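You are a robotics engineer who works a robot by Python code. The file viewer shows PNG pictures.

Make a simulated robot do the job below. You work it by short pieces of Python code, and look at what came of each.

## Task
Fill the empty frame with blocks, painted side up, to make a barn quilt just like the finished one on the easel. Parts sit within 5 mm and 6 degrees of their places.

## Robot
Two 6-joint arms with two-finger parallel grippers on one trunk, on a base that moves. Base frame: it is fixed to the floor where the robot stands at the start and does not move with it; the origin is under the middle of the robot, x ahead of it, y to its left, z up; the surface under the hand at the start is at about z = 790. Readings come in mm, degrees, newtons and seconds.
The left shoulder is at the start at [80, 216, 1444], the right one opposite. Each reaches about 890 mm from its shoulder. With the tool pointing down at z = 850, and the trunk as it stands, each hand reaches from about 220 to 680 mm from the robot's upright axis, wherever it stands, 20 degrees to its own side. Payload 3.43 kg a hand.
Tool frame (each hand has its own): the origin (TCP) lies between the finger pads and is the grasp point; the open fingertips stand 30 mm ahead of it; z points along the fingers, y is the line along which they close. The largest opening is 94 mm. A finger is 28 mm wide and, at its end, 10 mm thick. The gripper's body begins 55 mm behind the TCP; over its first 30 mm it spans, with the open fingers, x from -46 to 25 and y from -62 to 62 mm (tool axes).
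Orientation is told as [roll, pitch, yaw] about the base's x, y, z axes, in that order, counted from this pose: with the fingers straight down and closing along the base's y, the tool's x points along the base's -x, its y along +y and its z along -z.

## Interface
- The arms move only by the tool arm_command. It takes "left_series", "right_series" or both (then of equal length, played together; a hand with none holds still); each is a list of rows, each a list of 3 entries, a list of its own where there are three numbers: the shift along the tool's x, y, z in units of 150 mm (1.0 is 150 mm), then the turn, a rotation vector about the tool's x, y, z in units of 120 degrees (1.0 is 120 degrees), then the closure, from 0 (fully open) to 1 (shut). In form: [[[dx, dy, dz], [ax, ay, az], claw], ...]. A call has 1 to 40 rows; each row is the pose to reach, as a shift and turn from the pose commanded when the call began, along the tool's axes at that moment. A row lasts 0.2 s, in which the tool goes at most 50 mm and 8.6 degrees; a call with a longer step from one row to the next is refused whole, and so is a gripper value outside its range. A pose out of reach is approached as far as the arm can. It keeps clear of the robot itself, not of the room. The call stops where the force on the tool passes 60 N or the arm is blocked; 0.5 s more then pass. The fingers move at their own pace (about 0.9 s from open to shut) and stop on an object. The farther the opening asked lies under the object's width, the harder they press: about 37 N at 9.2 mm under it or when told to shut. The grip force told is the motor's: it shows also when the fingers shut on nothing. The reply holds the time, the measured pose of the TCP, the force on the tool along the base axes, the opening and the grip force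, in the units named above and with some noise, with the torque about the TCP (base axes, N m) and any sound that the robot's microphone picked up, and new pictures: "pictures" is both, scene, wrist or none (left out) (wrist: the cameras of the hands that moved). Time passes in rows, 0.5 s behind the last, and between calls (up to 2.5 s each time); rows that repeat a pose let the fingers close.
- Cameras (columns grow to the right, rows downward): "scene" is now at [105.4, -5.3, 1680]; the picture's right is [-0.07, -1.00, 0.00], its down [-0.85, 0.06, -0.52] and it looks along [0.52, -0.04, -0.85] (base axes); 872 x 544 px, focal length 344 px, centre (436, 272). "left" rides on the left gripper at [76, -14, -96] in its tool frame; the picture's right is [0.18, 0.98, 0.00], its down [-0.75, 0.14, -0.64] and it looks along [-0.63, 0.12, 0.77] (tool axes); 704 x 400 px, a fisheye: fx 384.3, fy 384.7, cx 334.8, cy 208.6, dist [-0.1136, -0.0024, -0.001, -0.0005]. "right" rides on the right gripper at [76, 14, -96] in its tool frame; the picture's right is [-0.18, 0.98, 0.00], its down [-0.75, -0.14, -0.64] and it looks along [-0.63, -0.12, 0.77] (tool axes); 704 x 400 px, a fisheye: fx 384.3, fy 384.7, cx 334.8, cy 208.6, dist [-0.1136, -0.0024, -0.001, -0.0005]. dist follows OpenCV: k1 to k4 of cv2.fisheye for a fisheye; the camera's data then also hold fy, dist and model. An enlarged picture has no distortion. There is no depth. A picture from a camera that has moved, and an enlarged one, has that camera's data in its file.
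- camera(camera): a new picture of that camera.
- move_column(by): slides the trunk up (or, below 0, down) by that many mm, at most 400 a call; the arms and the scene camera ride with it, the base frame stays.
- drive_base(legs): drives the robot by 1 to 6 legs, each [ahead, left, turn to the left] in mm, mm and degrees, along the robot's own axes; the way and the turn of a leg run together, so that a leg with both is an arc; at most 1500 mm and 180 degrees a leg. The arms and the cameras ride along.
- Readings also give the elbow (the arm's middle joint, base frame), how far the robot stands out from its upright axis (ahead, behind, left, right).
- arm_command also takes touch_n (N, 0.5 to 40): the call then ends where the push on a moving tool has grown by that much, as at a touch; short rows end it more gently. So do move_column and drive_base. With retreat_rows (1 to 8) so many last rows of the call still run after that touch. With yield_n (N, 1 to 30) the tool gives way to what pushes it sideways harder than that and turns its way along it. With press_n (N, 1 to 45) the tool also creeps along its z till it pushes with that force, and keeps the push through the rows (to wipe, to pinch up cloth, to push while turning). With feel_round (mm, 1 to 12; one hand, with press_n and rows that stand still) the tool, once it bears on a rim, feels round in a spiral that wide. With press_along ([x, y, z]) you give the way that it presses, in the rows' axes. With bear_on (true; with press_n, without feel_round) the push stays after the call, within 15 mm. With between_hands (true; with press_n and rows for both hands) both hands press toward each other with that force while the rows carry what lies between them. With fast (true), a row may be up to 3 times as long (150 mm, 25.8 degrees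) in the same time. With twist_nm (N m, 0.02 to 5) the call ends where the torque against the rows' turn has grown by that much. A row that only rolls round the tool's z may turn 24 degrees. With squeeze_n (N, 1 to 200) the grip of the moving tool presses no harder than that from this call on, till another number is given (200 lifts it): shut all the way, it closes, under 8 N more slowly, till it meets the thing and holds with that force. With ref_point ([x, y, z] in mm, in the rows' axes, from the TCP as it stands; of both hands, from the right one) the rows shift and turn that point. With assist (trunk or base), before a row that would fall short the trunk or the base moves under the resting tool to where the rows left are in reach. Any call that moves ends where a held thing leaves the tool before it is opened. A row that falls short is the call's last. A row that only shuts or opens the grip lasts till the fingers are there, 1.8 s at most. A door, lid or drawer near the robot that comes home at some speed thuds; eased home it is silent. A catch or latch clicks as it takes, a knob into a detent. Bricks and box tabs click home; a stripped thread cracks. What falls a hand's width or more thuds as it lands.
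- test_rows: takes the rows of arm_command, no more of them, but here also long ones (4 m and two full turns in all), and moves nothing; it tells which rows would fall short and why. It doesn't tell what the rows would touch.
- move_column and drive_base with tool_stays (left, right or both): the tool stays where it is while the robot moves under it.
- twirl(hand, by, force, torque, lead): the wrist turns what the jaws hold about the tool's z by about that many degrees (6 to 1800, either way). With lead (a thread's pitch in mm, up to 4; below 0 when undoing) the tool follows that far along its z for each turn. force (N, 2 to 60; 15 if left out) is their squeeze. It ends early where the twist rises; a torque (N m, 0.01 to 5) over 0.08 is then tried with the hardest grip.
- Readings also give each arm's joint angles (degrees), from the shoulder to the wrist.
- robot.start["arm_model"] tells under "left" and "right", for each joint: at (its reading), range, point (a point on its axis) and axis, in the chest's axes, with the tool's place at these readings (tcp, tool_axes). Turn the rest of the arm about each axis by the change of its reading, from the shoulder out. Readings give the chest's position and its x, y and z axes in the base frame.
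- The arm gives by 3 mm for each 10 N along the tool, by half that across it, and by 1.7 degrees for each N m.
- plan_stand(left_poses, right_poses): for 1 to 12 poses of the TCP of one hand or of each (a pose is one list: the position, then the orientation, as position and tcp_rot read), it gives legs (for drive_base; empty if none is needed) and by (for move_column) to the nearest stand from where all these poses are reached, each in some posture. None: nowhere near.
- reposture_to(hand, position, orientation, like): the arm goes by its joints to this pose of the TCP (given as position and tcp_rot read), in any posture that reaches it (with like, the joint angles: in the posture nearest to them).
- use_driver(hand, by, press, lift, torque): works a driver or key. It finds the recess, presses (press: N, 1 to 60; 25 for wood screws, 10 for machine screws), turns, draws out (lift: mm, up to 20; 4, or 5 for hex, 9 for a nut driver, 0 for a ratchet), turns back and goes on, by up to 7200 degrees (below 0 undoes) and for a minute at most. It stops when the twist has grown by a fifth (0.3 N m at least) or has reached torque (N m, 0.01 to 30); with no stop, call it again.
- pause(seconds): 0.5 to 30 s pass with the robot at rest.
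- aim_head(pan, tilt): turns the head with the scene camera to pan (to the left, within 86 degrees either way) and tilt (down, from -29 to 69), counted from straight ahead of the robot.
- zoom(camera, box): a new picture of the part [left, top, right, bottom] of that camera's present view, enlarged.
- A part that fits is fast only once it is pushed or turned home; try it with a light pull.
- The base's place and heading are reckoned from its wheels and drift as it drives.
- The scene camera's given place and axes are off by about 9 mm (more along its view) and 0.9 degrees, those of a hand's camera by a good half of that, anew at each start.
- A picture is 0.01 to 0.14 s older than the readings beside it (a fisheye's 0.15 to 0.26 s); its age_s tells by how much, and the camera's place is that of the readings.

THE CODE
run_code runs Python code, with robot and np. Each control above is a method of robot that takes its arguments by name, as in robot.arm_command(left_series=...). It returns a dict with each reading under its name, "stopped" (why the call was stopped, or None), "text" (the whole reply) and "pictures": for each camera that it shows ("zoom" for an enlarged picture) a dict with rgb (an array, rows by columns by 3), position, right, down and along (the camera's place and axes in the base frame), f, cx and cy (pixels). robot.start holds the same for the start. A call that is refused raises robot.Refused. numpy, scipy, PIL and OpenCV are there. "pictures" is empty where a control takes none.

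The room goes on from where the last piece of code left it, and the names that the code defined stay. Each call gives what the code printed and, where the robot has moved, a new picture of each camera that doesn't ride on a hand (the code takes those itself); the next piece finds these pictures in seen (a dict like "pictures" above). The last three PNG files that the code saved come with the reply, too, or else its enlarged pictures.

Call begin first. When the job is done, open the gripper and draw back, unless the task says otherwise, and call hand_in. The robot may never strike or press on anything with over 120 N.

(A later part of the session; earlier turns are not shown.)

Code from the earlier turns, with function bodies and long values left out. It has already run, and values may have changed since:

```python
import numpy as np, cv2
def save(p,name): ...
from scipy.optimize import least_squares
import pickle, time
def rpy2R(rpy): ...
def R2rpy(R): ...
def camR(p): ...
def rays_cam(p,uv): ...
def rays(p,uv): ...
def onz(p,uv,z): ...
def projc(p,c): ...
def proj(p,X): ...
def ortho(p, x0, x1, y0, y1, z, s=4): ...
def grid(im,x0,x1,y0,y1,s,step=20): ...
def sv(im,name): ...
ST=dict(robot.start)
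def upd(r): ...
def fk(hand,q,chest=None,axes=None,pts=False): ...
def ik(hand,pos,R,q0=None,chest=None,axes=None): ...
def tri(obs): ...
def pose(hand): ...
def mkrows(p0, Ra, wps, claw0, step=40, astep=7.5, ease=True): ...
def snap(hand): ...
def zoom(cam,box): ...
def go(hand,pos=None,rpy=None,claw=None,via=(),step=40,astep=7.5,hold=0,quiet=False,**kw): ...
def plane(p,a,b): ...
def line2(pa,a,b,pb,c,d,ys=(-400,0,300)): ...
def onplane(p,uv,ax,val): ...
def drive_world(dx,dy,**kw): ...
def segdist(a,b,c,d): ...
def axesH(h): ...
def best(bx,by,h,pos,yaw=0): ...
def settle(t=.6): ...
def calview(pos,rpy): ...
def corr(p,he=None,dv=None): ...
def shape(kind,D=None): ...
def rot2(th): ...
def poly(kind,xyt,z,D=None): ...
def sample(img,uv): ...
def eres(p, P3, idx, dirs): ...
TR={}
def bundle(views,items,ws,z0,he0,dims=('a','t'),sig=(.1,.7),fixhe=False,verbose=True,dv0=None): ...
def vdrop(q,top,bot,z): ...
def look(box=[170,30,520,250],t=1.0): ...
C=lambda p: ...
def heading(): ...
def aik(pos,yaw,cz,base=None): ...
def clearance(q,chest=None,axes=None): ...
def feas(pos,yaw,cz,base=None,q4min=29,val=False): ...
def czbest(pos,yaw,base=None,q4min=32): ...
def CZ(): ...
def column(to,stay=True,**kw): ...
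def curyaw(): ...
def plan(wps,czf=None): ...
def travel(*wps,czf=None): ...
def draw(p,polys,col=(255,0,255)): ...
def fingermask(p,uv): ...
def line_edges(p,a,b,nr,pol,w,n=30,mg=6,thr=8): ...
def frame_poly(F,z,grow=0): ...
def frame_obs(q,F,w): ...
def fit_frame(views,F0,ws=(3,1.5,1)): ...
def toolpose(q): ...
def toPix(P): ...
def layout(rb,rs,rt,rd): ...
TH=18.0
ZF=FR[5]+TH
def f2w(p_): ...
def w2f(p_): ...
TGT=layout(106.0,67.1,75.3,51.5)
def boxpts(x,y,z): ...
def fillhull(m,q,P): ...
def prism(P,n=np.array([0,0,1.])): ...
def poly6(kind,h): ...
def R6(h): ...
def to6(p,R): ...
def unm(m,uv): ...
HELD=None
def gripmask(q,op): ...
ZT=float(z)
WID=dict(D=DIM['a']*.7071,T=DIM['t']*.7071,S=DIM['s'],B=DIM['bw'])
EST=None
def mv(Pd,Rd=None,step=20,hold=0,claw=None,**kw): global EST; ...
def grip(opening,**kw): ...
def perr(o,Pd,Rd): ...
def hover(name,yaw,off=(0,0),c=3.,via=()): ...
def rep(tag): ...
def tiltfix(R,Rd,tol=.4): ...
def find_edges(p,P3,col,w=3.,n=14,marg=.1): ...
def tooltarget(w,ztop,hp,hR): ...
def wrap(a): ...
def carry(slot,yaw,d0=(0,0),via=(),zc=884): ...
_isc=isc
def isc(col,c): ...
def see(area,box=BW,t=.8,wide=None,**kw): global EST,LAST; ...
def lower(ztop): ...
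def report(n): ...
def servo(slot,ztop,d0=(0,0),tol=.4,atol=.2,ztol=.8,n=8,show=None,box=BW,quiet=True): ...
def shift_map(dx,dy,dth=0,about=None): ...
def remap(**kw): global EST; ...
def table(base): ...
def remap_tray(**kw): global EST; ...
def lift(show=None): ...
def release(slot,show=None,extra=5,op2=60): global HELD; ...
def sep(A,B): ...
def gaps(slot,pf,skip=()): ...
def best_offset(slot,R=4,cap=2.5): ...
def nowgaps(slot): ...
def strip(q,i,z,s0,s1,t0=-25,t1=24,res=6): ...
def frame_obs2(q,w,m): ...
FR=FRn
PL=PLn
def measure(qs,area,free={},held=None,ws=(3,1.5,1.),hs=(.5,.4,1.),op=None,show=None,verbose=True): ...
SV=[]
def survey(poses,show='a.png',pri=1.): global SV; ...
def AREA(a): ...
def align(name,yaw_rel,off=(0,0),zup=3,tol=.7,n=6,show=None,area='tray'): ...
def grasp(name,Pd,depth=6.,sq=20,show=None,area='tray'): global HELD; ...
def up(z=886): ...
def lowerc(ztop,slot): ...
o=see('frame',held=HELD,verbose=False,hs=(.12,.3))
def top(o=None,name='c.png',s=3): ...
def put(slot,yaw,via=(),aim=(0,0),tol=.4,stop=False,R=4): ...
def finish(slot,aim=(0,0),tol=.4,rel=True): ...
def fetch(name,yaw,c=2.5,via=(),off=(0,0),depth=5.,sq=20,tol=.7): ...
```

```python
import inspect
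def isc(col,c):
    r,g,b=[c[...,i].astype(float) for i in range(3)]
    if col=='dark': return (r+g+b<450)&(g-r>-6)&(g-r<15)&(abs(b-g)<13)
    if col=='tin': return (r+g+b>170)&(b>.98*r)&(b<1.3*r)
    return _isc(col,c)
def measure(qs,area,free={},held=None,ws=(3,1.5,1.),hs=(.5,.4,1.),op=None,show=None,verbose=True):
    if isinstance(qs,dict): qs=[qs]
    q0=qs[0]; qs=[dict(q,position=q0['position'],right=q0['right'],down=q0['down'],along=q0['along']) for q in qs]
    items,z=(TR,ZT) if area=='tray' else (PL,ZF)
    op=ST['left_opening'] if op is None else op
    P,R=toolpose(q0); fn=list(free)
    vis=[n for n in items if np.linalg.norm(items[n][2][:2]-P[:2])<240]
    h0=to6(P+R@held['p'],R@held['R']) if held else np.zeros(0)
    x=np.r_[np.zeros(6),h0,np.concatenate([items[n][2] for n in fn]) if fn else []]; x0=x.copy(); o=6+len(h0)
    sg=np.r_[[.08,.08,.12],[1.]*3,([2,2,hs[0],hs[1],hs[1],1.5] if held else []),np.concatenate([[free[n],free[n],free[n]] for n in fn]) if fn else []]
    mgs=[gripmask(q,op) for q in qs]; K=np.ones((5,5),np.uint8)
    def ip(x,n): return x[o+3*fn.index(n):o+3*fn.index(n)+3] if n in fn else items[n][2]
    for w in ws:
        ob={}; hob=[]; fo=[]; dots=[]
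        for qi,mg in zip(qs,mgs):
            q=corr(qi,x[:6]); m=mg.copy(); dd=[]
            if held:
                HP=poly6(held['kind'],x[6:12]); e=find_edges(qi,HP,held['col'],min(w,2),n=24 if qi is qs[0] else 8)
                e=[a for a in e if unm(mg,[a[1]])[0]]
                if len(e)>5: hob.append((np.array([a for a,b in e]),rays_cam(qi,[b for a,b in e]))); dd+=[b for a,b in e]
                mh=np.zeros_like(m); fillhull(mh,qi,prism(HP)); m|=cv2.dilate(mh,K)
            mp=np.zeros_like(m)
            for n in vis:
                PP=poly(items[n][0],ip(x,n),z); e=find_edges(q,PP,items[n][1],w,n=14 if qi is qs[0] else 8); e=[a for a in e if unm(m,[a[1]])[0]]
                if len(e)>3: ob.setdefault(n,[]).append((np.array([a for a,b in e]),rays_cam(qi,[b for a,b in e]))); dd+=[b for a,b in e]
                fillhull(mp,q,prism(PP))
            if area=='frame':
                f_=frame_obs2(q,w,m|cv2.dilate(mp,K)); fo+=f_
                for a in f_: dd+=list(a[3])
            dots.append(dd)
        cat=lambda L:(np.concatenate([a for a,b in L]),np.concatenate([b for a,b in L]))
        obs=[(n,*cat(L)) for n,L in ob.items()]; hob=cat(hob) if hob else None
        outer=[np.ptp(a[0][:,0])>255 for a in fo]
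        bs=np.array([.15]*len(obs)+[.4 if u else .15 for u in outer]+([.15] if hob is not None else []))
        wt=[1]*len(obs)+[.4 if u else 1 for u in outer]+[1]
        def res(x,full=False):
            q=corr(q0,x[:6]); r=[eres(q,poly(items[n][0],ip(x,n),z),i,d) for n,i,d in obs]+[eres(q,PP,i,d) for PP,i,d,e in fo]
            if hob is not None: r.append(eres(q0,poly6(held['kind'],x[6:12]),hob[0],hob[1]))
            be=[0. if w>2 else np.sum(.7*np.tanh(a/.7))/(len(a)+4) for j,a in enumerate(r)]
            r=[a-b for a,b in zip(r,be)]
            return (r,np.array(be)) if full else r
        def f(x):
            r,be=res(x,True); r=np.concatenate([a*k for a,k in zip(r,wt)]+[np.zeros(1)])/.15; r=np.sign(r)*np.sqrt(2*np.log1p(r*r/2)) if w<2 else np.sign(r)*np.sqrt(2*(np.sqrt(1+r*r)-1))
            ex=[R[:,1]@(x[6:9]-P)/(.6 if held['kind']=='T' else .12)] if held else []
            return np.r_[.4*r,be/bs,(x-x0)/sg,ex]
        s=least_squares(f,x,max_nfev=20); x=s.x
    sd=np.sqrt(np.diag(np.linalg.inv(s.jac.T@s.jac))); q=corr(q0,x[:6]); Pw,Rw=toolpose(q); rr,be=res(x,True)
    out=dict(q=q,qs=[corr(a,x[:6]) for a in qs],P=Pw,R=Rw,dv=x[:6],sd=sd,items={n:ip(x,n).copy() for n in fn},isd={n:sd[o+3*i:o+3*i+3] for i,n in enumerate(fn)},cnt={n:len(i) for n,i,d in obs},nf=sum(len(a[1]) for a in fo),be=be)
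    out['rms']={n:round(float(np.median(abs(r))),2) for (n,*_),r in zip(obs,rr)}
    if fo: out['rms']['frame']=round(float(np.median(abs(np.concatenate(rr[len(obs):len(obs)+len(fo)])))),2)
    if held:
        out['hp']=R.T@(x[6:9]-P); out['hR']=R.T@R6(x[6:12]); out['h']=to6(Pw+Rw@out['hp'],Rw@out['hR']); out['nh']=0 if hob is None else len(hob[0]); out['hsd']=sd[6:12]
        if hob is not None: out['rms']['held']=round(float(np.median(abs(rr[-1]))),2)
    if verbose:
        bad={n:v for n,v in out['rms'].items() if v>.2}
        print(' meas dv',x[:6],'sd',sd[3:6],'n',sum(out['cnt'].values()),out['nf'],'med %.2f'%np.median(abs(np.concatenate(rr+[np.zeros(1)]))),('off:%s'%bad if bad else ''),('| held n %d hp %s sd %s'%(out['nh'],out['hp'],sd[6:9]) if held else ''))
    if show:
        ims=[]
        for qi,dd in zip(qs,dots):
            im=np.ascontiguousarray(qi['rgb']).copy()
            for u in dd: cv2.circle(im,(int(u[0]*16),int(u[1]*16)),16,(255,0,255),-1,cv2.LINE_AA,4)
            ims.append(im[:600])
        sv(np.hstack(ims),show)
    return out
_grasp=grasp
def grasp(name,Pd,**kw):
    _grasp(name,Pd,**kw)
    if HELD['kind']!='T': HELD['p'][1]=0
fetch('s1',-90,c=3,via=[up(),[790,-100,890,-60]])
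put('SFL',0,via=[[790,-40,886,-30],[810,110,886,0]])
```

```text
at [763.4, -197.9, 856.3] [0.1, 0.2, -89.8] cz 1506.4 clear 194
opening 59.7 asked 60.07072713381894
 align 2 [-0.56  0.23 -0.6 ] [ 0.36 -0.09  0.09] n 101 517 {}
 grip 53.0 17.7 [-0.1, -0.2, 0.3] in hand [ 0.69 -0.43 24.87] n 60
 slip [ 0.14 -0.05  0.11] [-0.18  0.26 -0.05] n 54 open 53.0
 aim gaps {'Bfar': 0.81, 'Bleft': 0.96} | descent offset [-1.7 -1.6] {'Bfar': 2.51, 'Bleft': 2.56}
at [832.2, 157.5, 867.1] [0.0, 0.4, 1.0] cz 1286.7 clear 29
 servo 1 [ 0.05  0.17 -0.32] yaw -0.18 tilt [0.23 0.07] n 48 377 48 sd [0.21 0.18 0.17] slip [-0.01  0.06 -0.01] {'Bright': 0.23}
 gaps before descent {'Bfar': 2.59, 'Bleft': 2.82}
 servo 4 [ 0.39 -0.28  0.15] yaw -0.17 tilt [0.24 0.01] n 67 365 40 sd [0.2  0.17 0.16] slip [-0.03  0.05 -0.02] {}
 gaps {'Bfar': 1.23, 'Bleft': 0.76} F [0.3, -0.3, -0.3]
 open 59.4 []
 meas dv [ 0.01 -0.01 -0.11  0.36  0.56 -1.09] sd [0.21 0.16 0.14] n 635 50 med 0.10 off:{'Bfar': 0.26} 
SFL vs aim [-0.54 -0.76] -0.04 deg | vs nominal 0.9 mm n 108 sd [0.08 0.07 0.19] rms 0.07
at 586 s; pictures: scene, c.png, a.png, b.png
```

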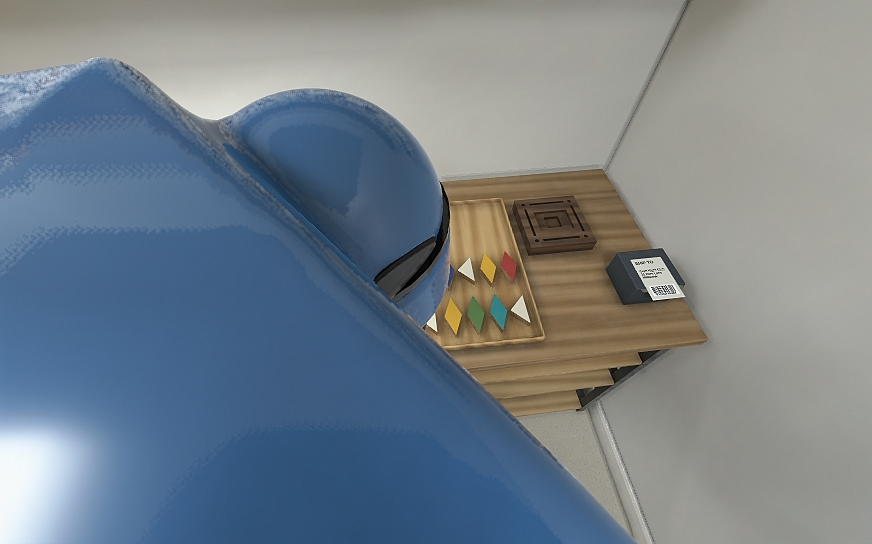

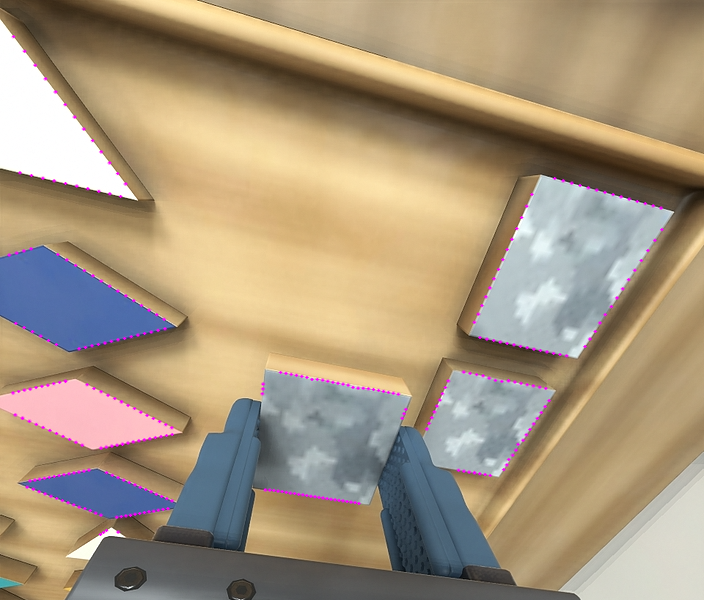

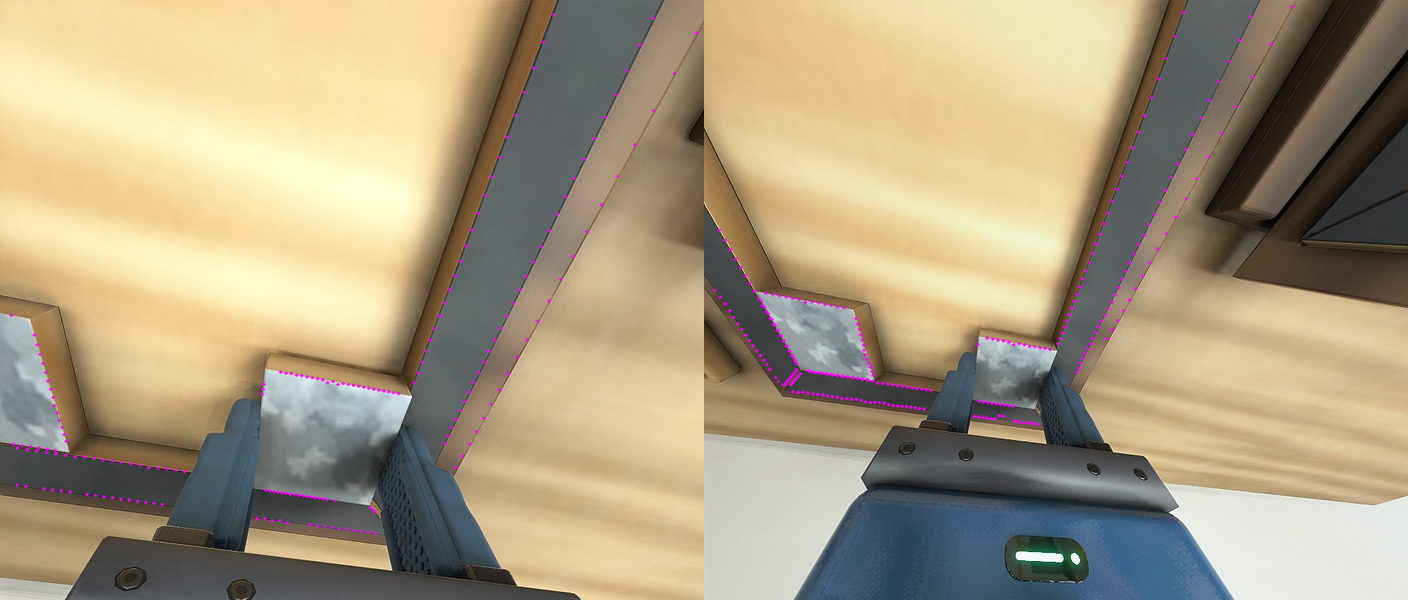

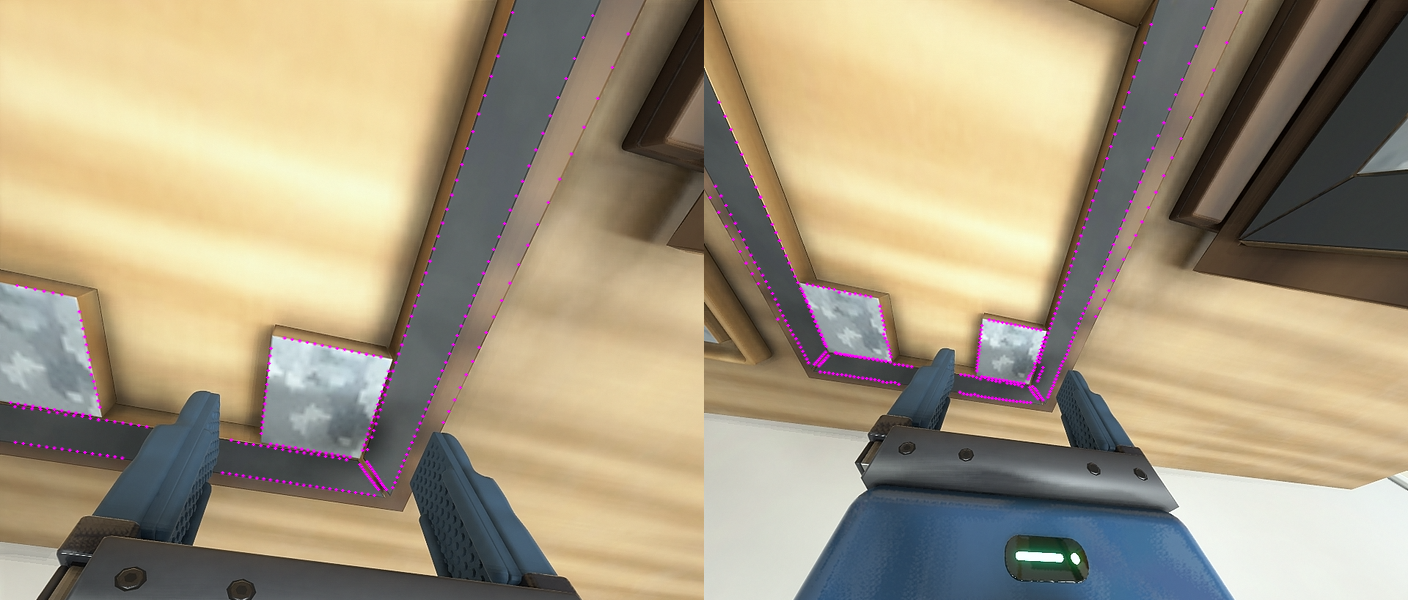

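```python
fetch('s2',-90,c=2.5,via=[up(),[820,60,890,0],[830,-100,890,-60]])
put('SNR',0,via=[[790,-40,886,-30]])
fetch('s3',-90,c=2.5,via=[up(),[800,-100,890,-60]])
put('SNL',0,via=[[790,-40,886,-30],[730,110,886,0]])
```

```text
at [848.7, -128.7, 855.4] [0.0, 0.1, -89.8] cz 1398.4 clear 159
opening 64.3 asked 59.07072713381894
 align 1 [ 0.17 -0.45  0.37] [-0.02 -0.16 -0.1 ] n 98 245 {}
 grip 53.0 17.2 [0.6, 0.2, 0.6] in hand [-1.12 -0.39 25.29] n 59
 slip [ 0.04 -0.04  0.07] [ 0.06 -0.02 -0.14] n 34 open 53.0
 aim gaps {'Bnear': 0.16, 'Bright': 1.01} | descent offset [2.4 1.5] {'Bnear': 2.56, 'Bright': 2.5}
at [700.6, 24.3, 868.2] [0.0, -0.1, 0.9] cz 1506.0 clear 65
 servo 2 [-0.42  0.47  0.35] yaw -0.11 tilt [ 0.23 -0.22] n 81 402 52 sd [0.27 0.22 0.19] slip [ 0.34 -0.01  0.02] {}
 gaps before descent {'Bnear': 3.03, 'Bright': 2.05}
 servo 3 [ 0.06 -0.38 -0.13] yaw -0.09 tilt [ 0.13 -0.35] n 81 339 48 sd [0.26 0.22 0.19] slip [ 0.21  0.01 -0.  ] {}
 gaps {'Bnear': 0.15, 'Bright': 1.42} F [0.2, -0.5, -0.9]
 open 59.3 []
 meas dv [ 0.01 -0.06 -0.   -0.32 -0.97 -1.48] sd [0.24 0.23 0.15] n 597 40 med 0.14 off:{'Bright': 0.24, 'SFR': 0.24} 
SNR vs aim [-0.39 -0.2 ] 0.22 deg | vs nominal 2.3 mm n 98 sd [0.1  0.1  0.23] rms 0.13
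at [847.2, -197.7, 855.0] [-0.4, -0.2, -90.3] cz 1403.3 clear 188
opening 59.2 asked 59.07072713381894
 align 1 [-0.21  0.55 -0.33] [ 0.24 -0.29  0.07] n 98 186 {}
 grip 53.4 17.5 [0.4, -0.2, -0.2] in hand [ 1.12 -0.36 25.76] n 60
 slip [ 0.16 -0.05  0.12] [-0.24  0.3   0.02] n 55 open 53.4
 aim gaps {'Bleft': 0.36, 'Bnear': 0.58} | descent offset [ 2.  -2.2] {'Bleft': 2.56, 'Bnear': 2.58}
at [699.8, 155.2, 868.7] [-0.3, 0.3, 1.0] cz 1471.9 clear 36
 servo 1 [-1.    0.31  0.73] yaw 0.19 tilt [0.22 0.29] n 78 435 29 sd [0.24 0.17 0.13] slip [ 0.07  0.07 -0.01] {}
 gaps before descent {'Bleft': 2.81, 'Bnear': 3.48}
 servo 4 [ 0.3  -0.16  0.06] yaw -0.23 tilt [0.37 0.38] n 80 367 19 sd [0.24 0.16 0.13] slip [0.15 0.01 0.  ] {}
 gaps {'Bleft': 0.29, 'Bnear': 0.35} F [-0.4, 1.0, 0.3]
 open 59.5 []
 meas dv [ 0.1   0.07  0.1  -0.09  1.44 -1.28] sd [0.23 0.16 0.12] n 703 34 med 0.18 off:{'Bleft': 0.29, 'SFL': 0.24, 'SNR': 0.21, 'frame': 0.22} 
SNL vs aim [-0.09 -0.22] 0.25 deg | vs nominal 1.8 mm n 100 sd [0.09 0.1  0.23] rms 0.14
at 662 s; pictures: scene, c.png, a.png, b.png
```

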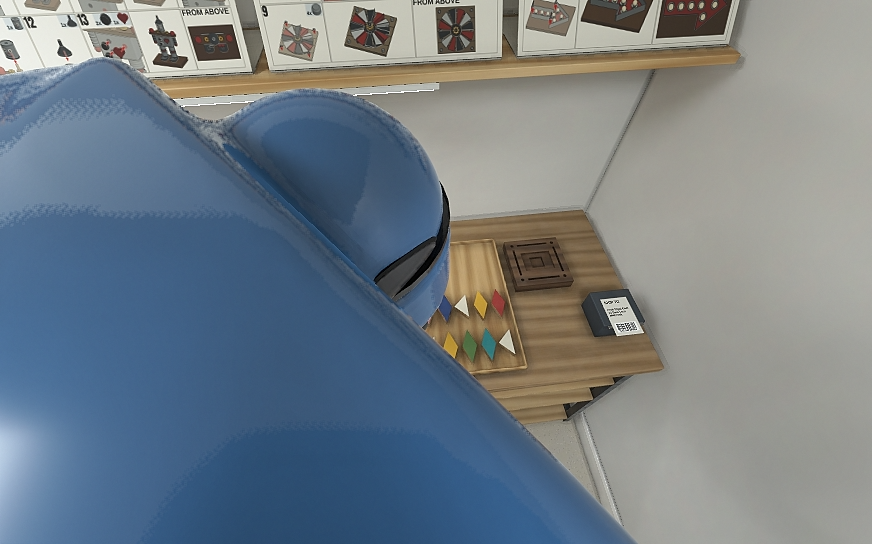

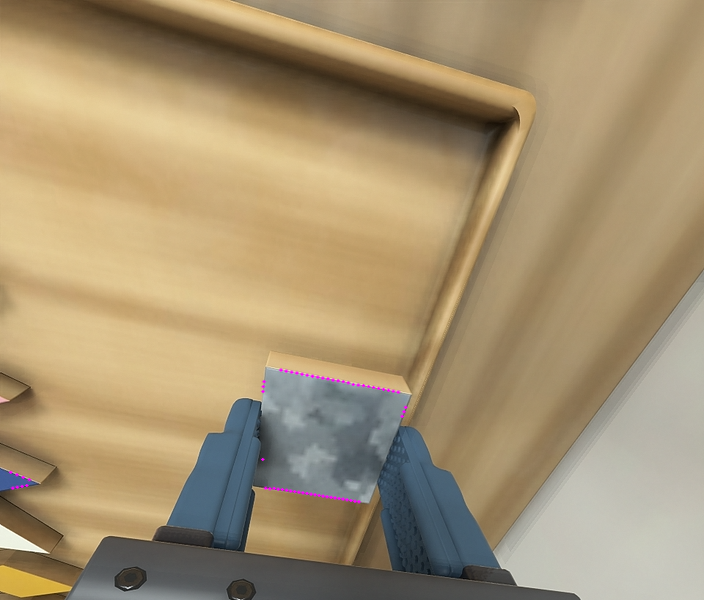

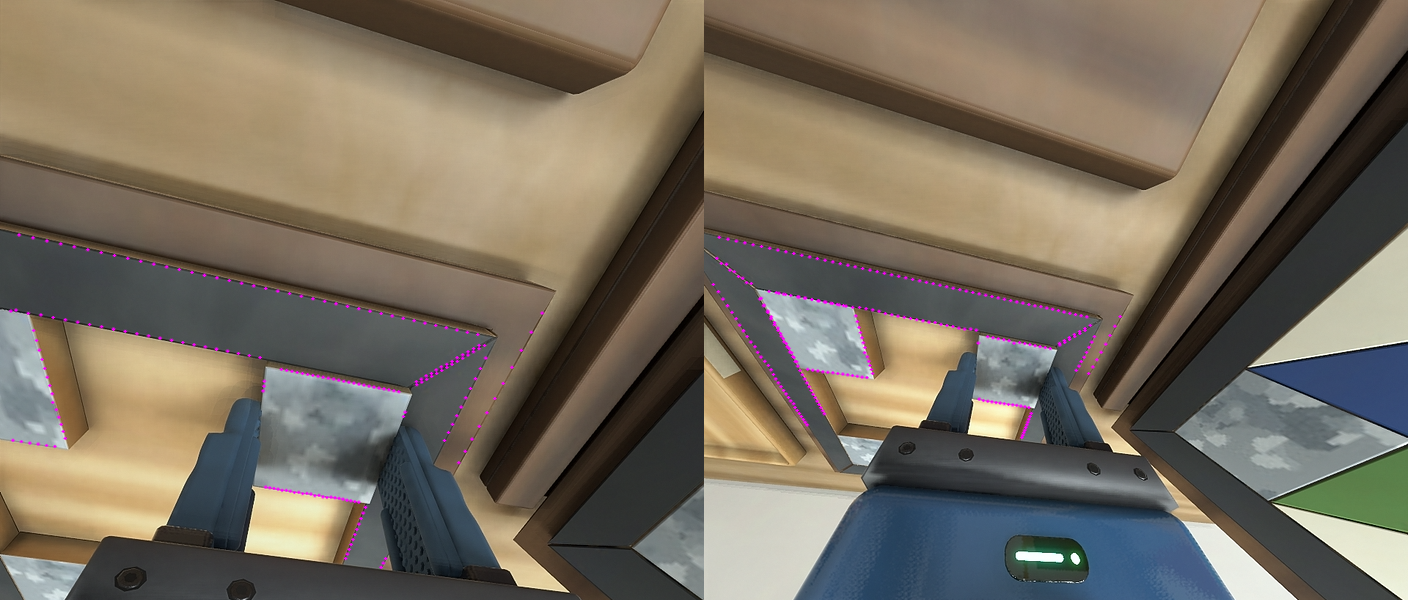

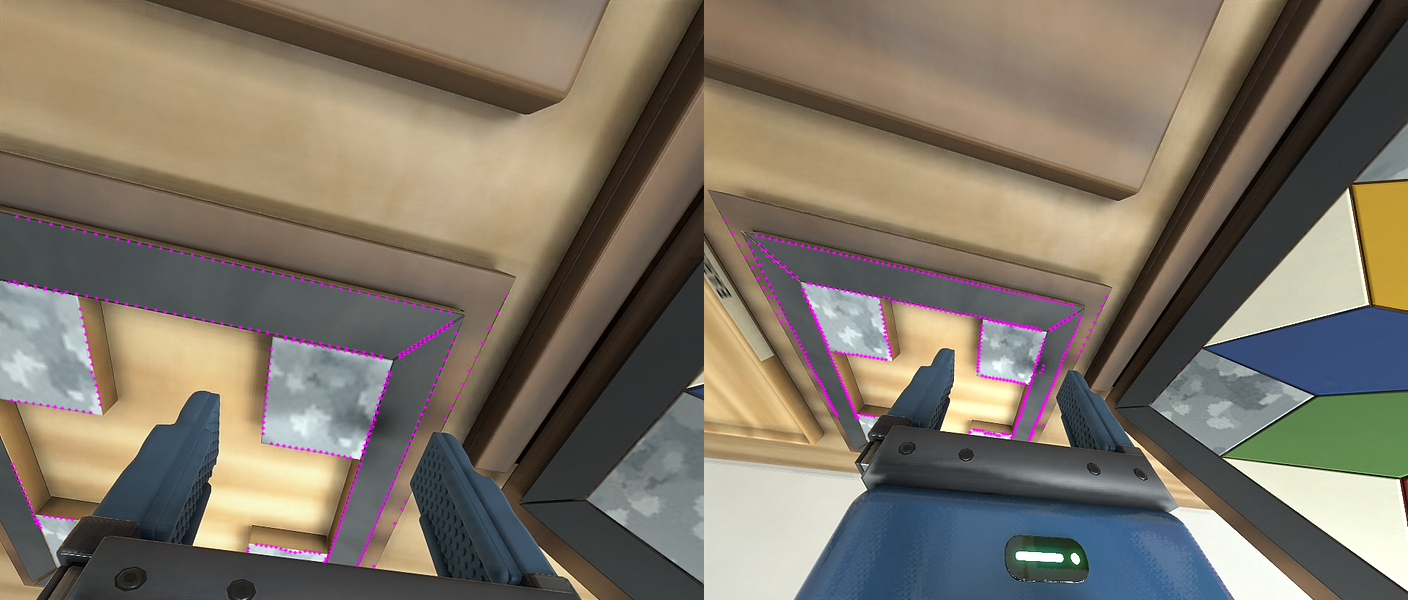

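```python
from scipy.sparse import lil_matrix
def collect(qs,op,w=1.2):
    ob={}; fo=[]; K=np.ones((5,5),np.uint8)
    for q in qs:
        m=gripmask(q,op); mp=np.zeros_like(m)
        for n in PL:
            PP=poly(PL[n][0],PL[n][2],ZF); e=find_edges(q,PP,PL[n][1],w,n=14 if q is qs[0] else 8); e=[a for a in e if unm(m,[a[1]])[0]]
            if len(e)>3: ob.setdefault(n,[]).append((np.array([a for a,b in e]),rays_cam(q,[b for a,b in e])))
            fillhull(mp,q,prism(PP))
        fo+=frame_obs2(q,w+.5,m|cv2.dilate(mp,K))
    return {n:(np.concatenate([a for a,b in L]),np.concatenate([b for a,b in L])) for n,L in ob.items()},fo
def joint(SV,freez=False):
    names=list(PL); nv=len(SV); dv=np.array([o['dv'] for o in SV]); raw=[[corr(q,-o['dv']) for q in o['qs']] for o in SV]; zs=np.zeros(len(names)); rw=0.
    for it in range(2):
        blocks=[]
        for vi in range(nv):
            ob,fo=collect([corr(q,dv[vi]) for q in raw[vi]],SV[vi]['op'],1.8 if it==0 else 1.1)
            blocks+=[(vi,names.index(n),i,d,None) for n,(i,d) in ob.items()]+[(vi,-1,i,d,PP) for PP,i,d,e in fo]
        x0=np.r_[dv.ravel(),np.concatenate([np.r_[PL[n][2],0] for n in names]),0]; o=6*nv
        def f(x):
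            Q=[corr(raw[vi][0],x[6*vi:6*vi+6]) for vi in range(nv)]; out=[]
            for vi,ni,i,d,PP in blocks:
                if ni>=0: p_=x[o+4*ni:o+4*ni+4]; r=eres(Q[vi],poly(PL[names[ni]][0],p_[:3],ZF+p_[3]),i,d); bs,k=.15,1
                else: r=eres(Q[vi],PP,i,d)-x[-1]; bs,k=.25,.4
                b=np.sum(.7*np.tanh(r/.7))/(len(r)+4); r=(r-b)*k/.15; out+=[.4*np.sign(r)*np.sqrt(2*np.log1p(r*r/2)),[b/bs]]
            pr=np.r_[(x[:o].reshape(-1,6)/[.08,.08,.12,1.,1.,1.]).ravel(),((x[o:-1]-x0[o:-1]).reshape(-1,4)/[2,2,2,2 if freez else .01]).ravel(),x[-1]/.2]
            return np.r_[np.concatenate(out),pr]
        N=sum(len(b[2])+1 for b in blocks); S=lil_matrix((N+len(x0),len(x0)),dtype=int); k=0
        for vi,ni,i,d,PP in blocks:
            L=len(i)+1; S[k:k+L,6*vi:6*vi+6]=1
            if ni>=0: S[k:k+L,o+4*ni:o+4*ni+4]=1
            else: S[k:k+L,len(x0)-1]=1
            k+=L
        for j in range(len(x0)): S[N+j,j]=1
        from scipy.optimize._numdiff import approx_derivative,group_columns
        S=S.tocsr(); G=group_columns(S)
        s=least_squares(f,x0,jac=lambda x:approx_derivative(f,x,method='2-point',abs_step=1e-4,sparsity=(S,G)).toarray(),max_nfev=15)
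        dv=s.x[:o].reshape(-1,6); X=s.x[o:-1].reshape(-1,4)
        for n,p_ in zip(names,X): PL[n][2]=p_[:3].copy()
    print('joint: n',N,'med %.3f'%(np.median(abs(s.fun[:N]))*.15/.4),'rim bias %.2f'%s.x[-1],'dv mean',dv.mean(0))
    for n,p_ in zip(names,X): print(' ',report(n),'dz %.1f'%p_[3] if freez else '',gaps(n,w2f(PL[n][2])) if False else '')
    for o_,r_,d in zip(SV,raw,dv): o_['qs']=[corr(q,d) for q in r_]; o_['dv']=d
def survey(poses=([770,80,900,0],[770,100,900,-90],[760,90,900,90],[750,90,900,170]),freez=False):
    global SV
    SV=[]; grip(92)
    travel(up(895),poses[0],czf=1478)
    for p_ in poses:
        travel(p_); o=see('frame',verbose=False,ws=(3,1.5)); o['op']=ST['left_opening']; SV.append(o)
    joint(SV,freez)
def mosaic(name='a.png',s=3,M=140,overlay=None):
    acc=0; ws=0; N=2*M*s
    u=M-(np.arange(N)+.5)/s; Y,X=np.meshgrid(u,u); P=np.c_[np.c_[X.ravel(),Y.ravel()]@rot2(FR[2]).T+FR[:2],np.full(X.size,ZF)]
    for o in SV:
        for q in o['qs']:
            c=(P-q['position'])@camR(q); uv=projc(q,c).astype(np.float32).reshape(N,N,2); m=1-cv2.dilate(gripmask(q,o['op']),np.ones((9,9),np.uint8)); m[:2]=0;m[-2:]=0;m[:,:2]=0;m[:,-2:]=0
            vis=cv2.remap(m.astype(np.float32),uv[...,0],uv[...,1],cv2.INTER_LINEAR)*(c[:,2].reshape(N,N)>10)
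            w=(vis>.99)*((q['f']/c[:,2]).clip(0,50)*(q['position'][2]-ZF)/np.linalg.norm(c,axis=1)).reshape(N,N)**6
            acc=acc+w[...,None]*cv2.remap(q['rgb'],uv[...,0],uv[...,1],cv2.INTER_CUBIC); ws=ws+w
    im=(acc/(ws[...,None]+1e-9)).clip(0,255).astype(np.uint8)
    if overlay:
        for n,(k,c,p_) in overlay.items(): cv2.polylines(im,[(((M-poly(k,p_,0)[:,[1,0]])*s-.5)*16).astype(np.int32)],True,(255,0,255),1,cv2.LINE_AA,4)
    sv(im,name); return im
t=time.time(); survey(); print(time.time()-t); _=mosaic()
```

```text
at [770.0, 79.0, 899.7] [0.2, 0.3, 0.0] cz 1475.1 clear 83
at [769.8, 80.2, 900.4] [-0.3, 0.0, -0.5] cz 1475.1 clear 82
at [770.4, 101.6, 901.1] [-0.2, -0.1, -89.8] cz 1475.1 clear 84
at [758.0, 89.5, 898.2] [-0.3, -0.3, 89.8] cz 1475.1 clear 71
at [750.7, 89.4, 902.1] [0.1, 0.1, 170.2] cz 1475.1 clear 66
joint: n 4632 med 0.088 rim bias 0.14 dv mean [ 0.05 -0.04  0.06 -0.43  0.31 -0.45]
  Bfar vs aim [ 0.38 -1.03] 0.13 deg | vs nominal 1.8 mm  
  Bleft vs aim [-1.08 -0.13] 0.46 deg | vs nominal 1.5 mm  
  Bnear vs aim [-0.26 -0.05] 0.17 deg | vs nominal 1.4 mm  
  Bright vs aim [-1.38 -0.49] 0.04 deg | vs nominal 2.1 mm  
  SFR vs aim [-0.53 -0.09] -0.16 deg | vs nominal 1.6 mm  
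  SFL vs aim [-0.6  -0.68] 0.03 deg | vs nominal 0.9 mm  
  SNR vs aim [-0.39  0.02] 0.25 deg | vs nominal 2.1 mm  
  SNL vs aim [-0.27 -0.57] 0.26 deg | vs nominal 1.7 mm  
35.76069235801697
at 679 s; pictures: scene, a.png
```

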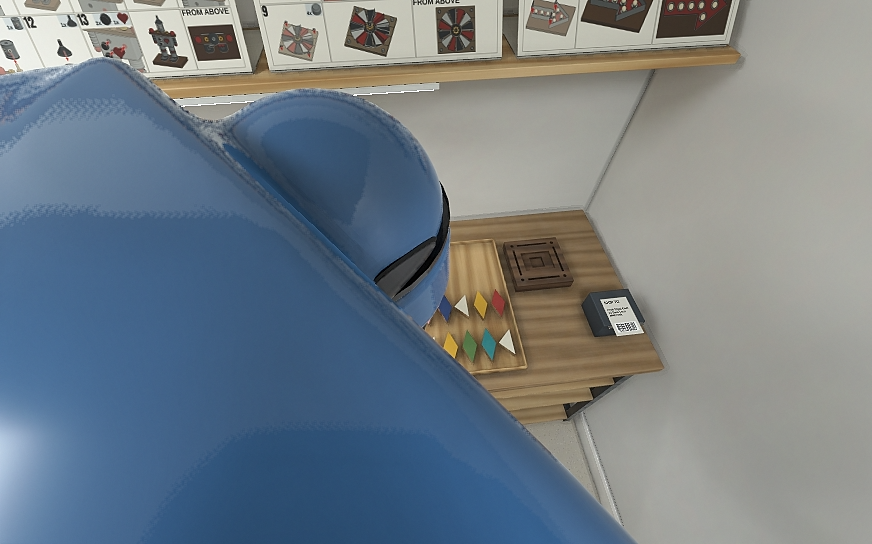

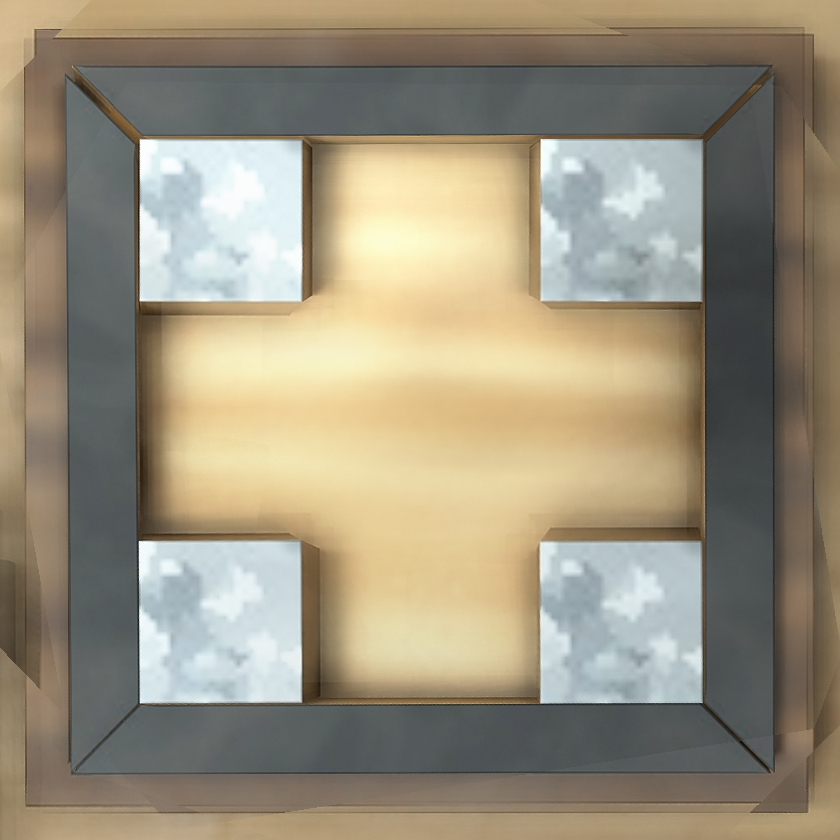

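```python
def retarget(rt=75.1,rd=51.4):
    S={k:w2f(PL['S'+k][2]) for k in ('FL','FR','NL','NR')}; c=np.mean([v[:2] for v in S.values()],0); L=layout(106,67.1,rt,rd)
    for n in L:
        if n[0] in 'TD': TGT[n][2]=L[n][2]+np.r_[c,0]
    print('star centre',c)
retarget()
for n in TGT:
    if n[0]=='T': print(n,gaps(n,TGT[n][2]))
hover('f0',0,c=3,via=[[740,0,895,60],[700,-100,890,0]]); Pd=align('f0',0,show='a.png')
grasp('f0',Pd,depth=5,show='b.png'); o=lift(show='c.png')
```

```text
star centre [-0.45 -0.33]
Tfar {'Bfar': 1.4, 'SFR': 2.01, 'SFL': 1.84}
Tleft {'Bleft': 0.56, 'SFL': 2.0, 'SNL': 2.12}
Tnear {'Bnear': 0.36, 'SNR': 1.94, 'SNL': 1.8}
Tright {'Bright': 0.79, 'SFR': 2.01, 'SNR': 1.99}
at [643.8, -115.2, 855.7] [-0.1, 0.4, 0.1] cz 1504.9 clear 119
opening 43.5 asked 43.895950619016304
 align 1 [ 0.41 -0.11 -0.23] [0.07 0.16 0.16] n 57 404 {}
  STOP: stopped in row 3 (left hand): the force on the tool changed by as much as was asked; the c [642.1, -115.6, 842.3] [0.1, 0.4, 0.1]
Traceback (most recent call last):
  File "code70", line 11, in <module>
    grasp('f0',Pd,depth=5,show='b.png'); o=lift(show='c.png')
    ~~~~~^^^^^^^^^^^^^^^^^^^^^^^^^^^^^^
  File "code67", line 74, in grasp
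    _grasp(name,Pd,**kw)
    ~~~~~~^^^^^^^^^^^^^^
  File "code60", line 19, in grasp
    if r['stopped']: raise RuntimeError('touched on the way down')
                     ^^^^^^^^^^^^^^^^^^^^^^^^^^^^^^^^^^^^^^^^^^^^^
RuntimeError: touched on the way down
at 693 s; pictures: scene, a.png
```

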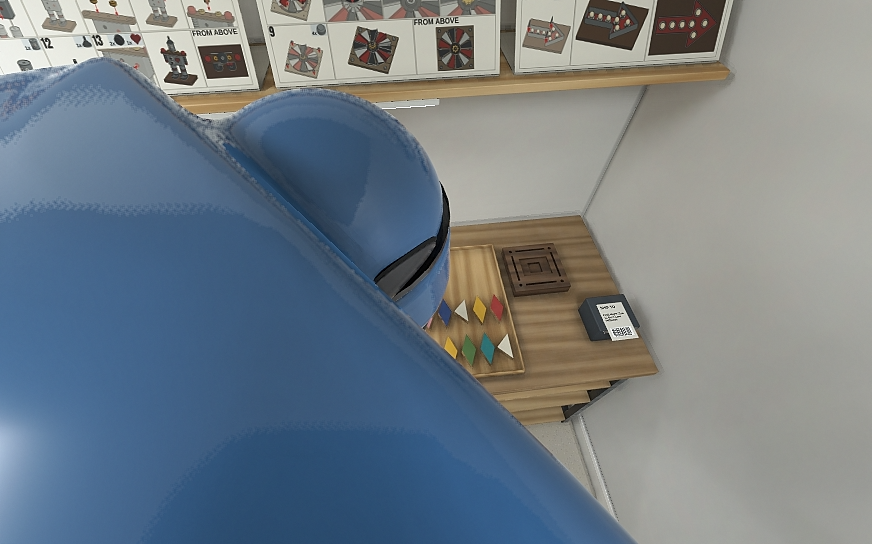

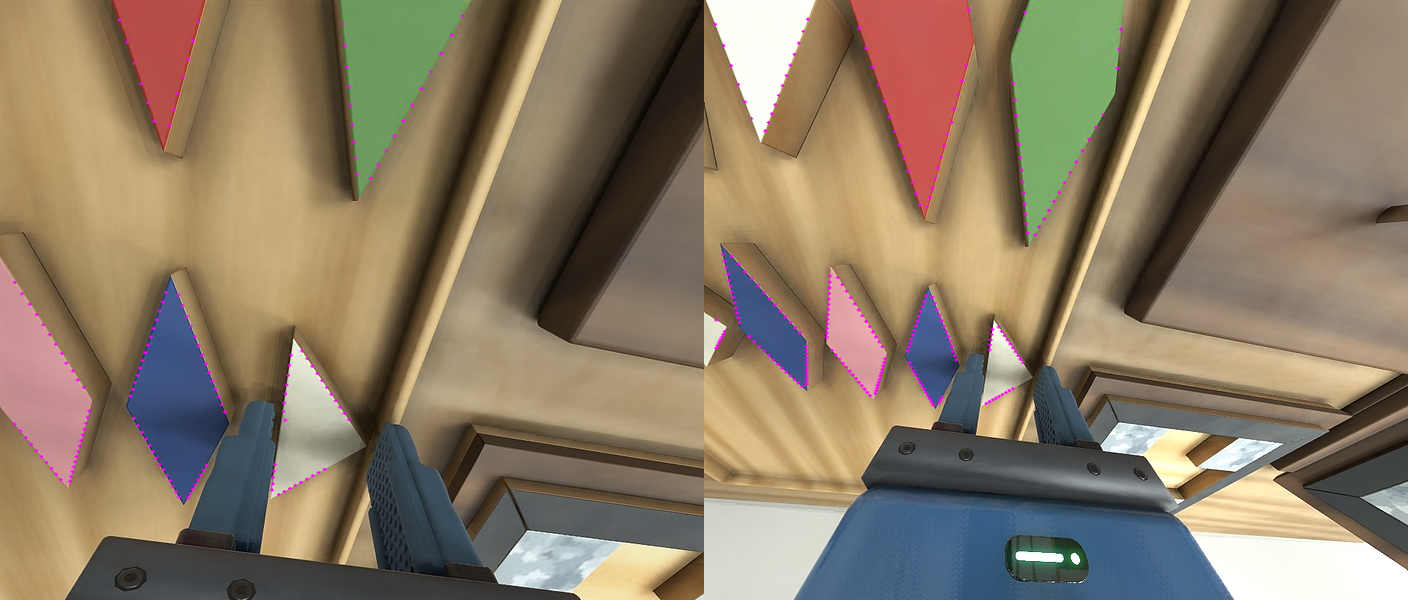

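```python
o=see('tray',free={'f0':1},wide=True); print(o['P'],o['items'])
mv(EST[0]+[0,0,10],step=5); grip(0,squeeze_n=20)
def drag(name,path,area='tray',pn=4,step=3,off=None):
    I,Z=AREA(area); k,col,p_=I[name]
    g=p_[:2]+rot2(p_[2])@(np.array([0,-WID['T']/6 if k=='T' else 0]) if off is None else np.array(off))
    o=see(area,verbose=False,wide=True); mv([*g,Z+33],tiltfix(o['R'],rpy2R([0,0,R2rpy(o['R'])[2]])),step=6,touch_n=5)
    o=see(area,verbose=False,wide=True); P,R=EST
    r=mv([*g,Z+28],step=1.5,touch_n=2.5); print(' contact',r['left_position'],r['left_force'])
    P=np.array([*g,0.]); rows=[[[0,0,0],[0,0,0],1.]]*2+mkrows(P,R,[(P+np.r_[d,0],R,1.) for d in path],1.,step)
    assert len(rows)<=39; rows+=[rows[-1]]
    r=upd(robot.arm_command(left_series=rows,press_n=pn)); print(' dragged',r['left_position'],r['left_force'],r['stopped'])
    upd(robot.arm_command(left_series=[[[0,0,-4/150],[0,0,0],1.],[[0,0,-12/150],[0,0,0],1.],[[0,0,-25/150],[0,0,0],1.]]))
    I[name][2]=p_+np.r_[path[-1],0]
drag('f0',[[10,-6],[30,-8]])
grip(90); o=see('tray',free={'f0':4},ws=(8,4,2,1),wide=True,show='a.png'); print(o['items'],TR['f0'][2],o['cnt'].get('f0'))
```

```text
meas dv [-0.02 -0.03  0.11 -0.53  1.7  -0.14] sd [0.13 0.18 0.19] n 390 0 med 0.09  
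[ 643.25 -115.91  843.29] {'f0': array([ 643.85, -115.96,    0.16])}
  STOP: stopped in row 4 (left hand): the force on the tool changed by as much as was asked; the c [642.8, -121.8, 843.7] [0.5, -0.7, 0.4]
 contact [642.8, -121.8, 843.7] [0.5, -0.7, 0.4]
 dragged [672.1, -130.2, 844.0] [-1.6, -0.4, 2.3] None
 meas dv [-0.01 -0.01  0.05 -1.    0.74  0.15] sd [0.15 0.18 0.21] n 414 0 med 0.07  
{'f0': array([ 669.49, -122.83,    0.15])} [ 673.9  -123.95    0.18] 90
at 707 s; pictures: scene, a.png
```

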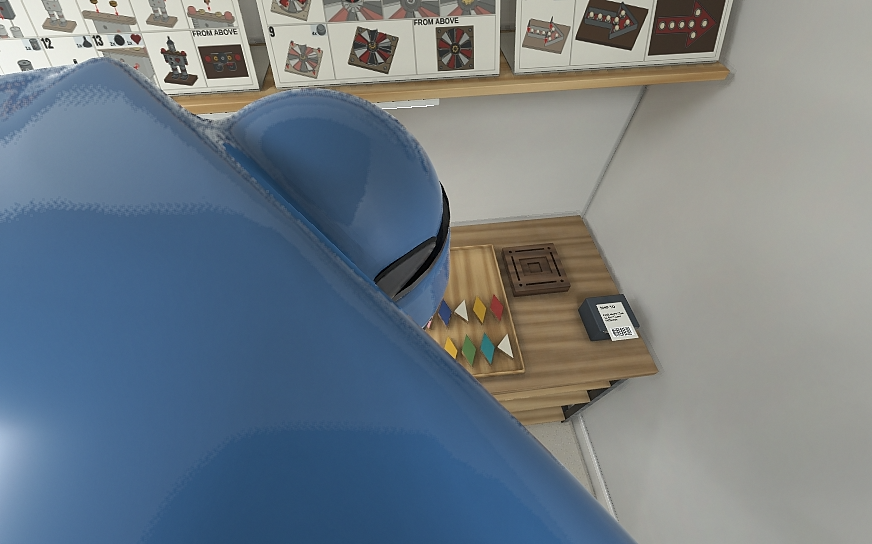

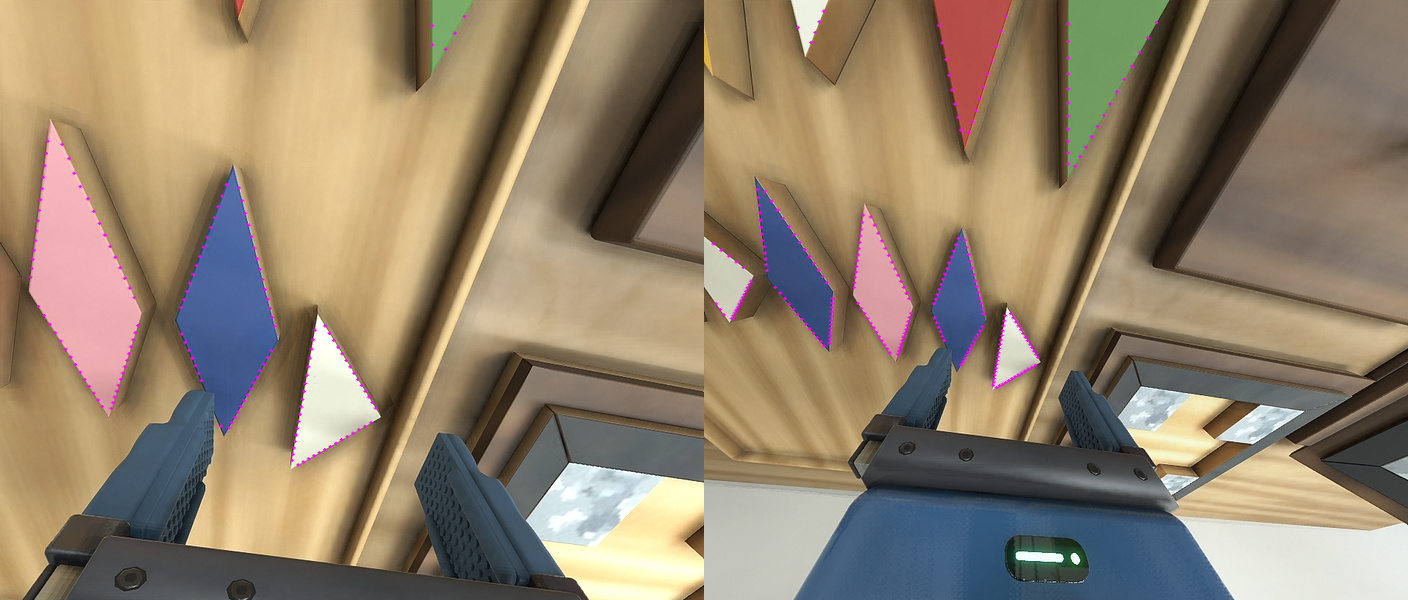

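```python
TR['f0'][2]=o['items']['f0']
def drag(name,path,area='tray',pn=4,step=3,off=None,show=None):
    I,Z=AREA(area); k,col,p_=I[name]
    g=p_[:2]+rot2(p_[2])@(np.array([0,-WID['T']/6 if k=='T' else 0]) if off is None else np.array(off))
    grip(0,squeeze_n=20)
    o=see(area,verbose=False,wide=True); mv([*g,Z+33],tiltfix(o['R'],rpy2R([0,0,R2rpy(o['R'])[2]])),step=6,touch_n=5)
    o=see(area,verbose=False,wide=True); P,R=EST
    mv([*g,Z+28],step=1.5,touch_n=2.5)
    P=np.array([*g,0.]); rows=[[[0,0,0],[0,0,0],1.]]*4+mkrows(P,R,[(P+np.r_[d,0],R,1.) for d in path],1.,step)
    assert len(rows)<=39; rows+=[rows[-1]]
    r=upd(robot.arm_command(left_series=rows,press_n=pn)); print(' dragged',r['left_position'],r['left_force'],r['stopped'])
    upd(robot.arm_command(left_series=[[[0,0,-4/150],[0,0,0],1.],[[0,0,-12/150],[0,0,0],1.],[[0,0,-25/150],[0,0,0],1.]]))
    I[name][2]=p_+np.r_[np.array(path[-1])*.9,0]
    grip(90); o=see(area,free={name:4},ws=(7,4,2,1),wide=True,show=show,verbose=False); I[name][2]=o['items'][name]; print(' moved',I[name][2]-p_,'n',o['cnt'].get(name),{k:v for k,v in o['rms'].items() if v>.22})
drag('f0',[[30,-14]])
hover('f0',0,c=3); Pd=align('f0',0)
grasp('f0',Pd,depth=5,show='b.png'); o=lift(show='c.png')
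put('Tfar',90,via=[[790,-40,886,60]],stop=True)
```

```text
STOP: stopped in row 3 (left hand): the force on the tool changed by as much as was asked; the c [669.2, -128.9, 843.6] [0.2, -0.4, 0.9]
 dragged [699.3, -143.3, 844.4] [-1.5, 1.1, 4.6] None
 moved [ 25.56 -11.48  -0.04] n 90 {}
at [694.8, -136.3, 855.3] [0.1, 0.2, 0.1] cz 1504.9 clear 150
opening 43.6 asked 43.895950619016304
 align 1 [-0.32  0.09  0.3 ] [-0.1  -0.22  0.18] n 51 285 {}
 grip 36.7 17.7 [-0.8, 0.5, 0.8] in hand [ 0.65 -0.12 25.34] n 40
 slip [-0.01  0.14  0.03] [0.02 0.12 0.08] n 36 open 36.7
 aim gaps {'Bfar': 1.4, 'SFR': 2.01, 'SFL': 1.84} | descent offset [-0.6 -0.1] {'Bfar': 2.0, 'SFR': 1.91, 'SFL': 1.93}
at [840.2, 92.1, 866.4] [-0.3, -0.1, 91.1] cz 1337.5 clear 63
 servo 1 [ 0.55  0.22 -0.22] yaw -0.11 tilt [ 0.34 -0.18] n 68 747 112 sd [0.1  0.14 0.08] slip [-0.23 -0.16 -0.  ] {'Bleft': 0.34}
 gaps before descent {'Bfar': 2.63, 'SFR': 1.73, 'SFL': 2.11}
at 744 s; pictures: scene, b.png, c.png, a.png
```

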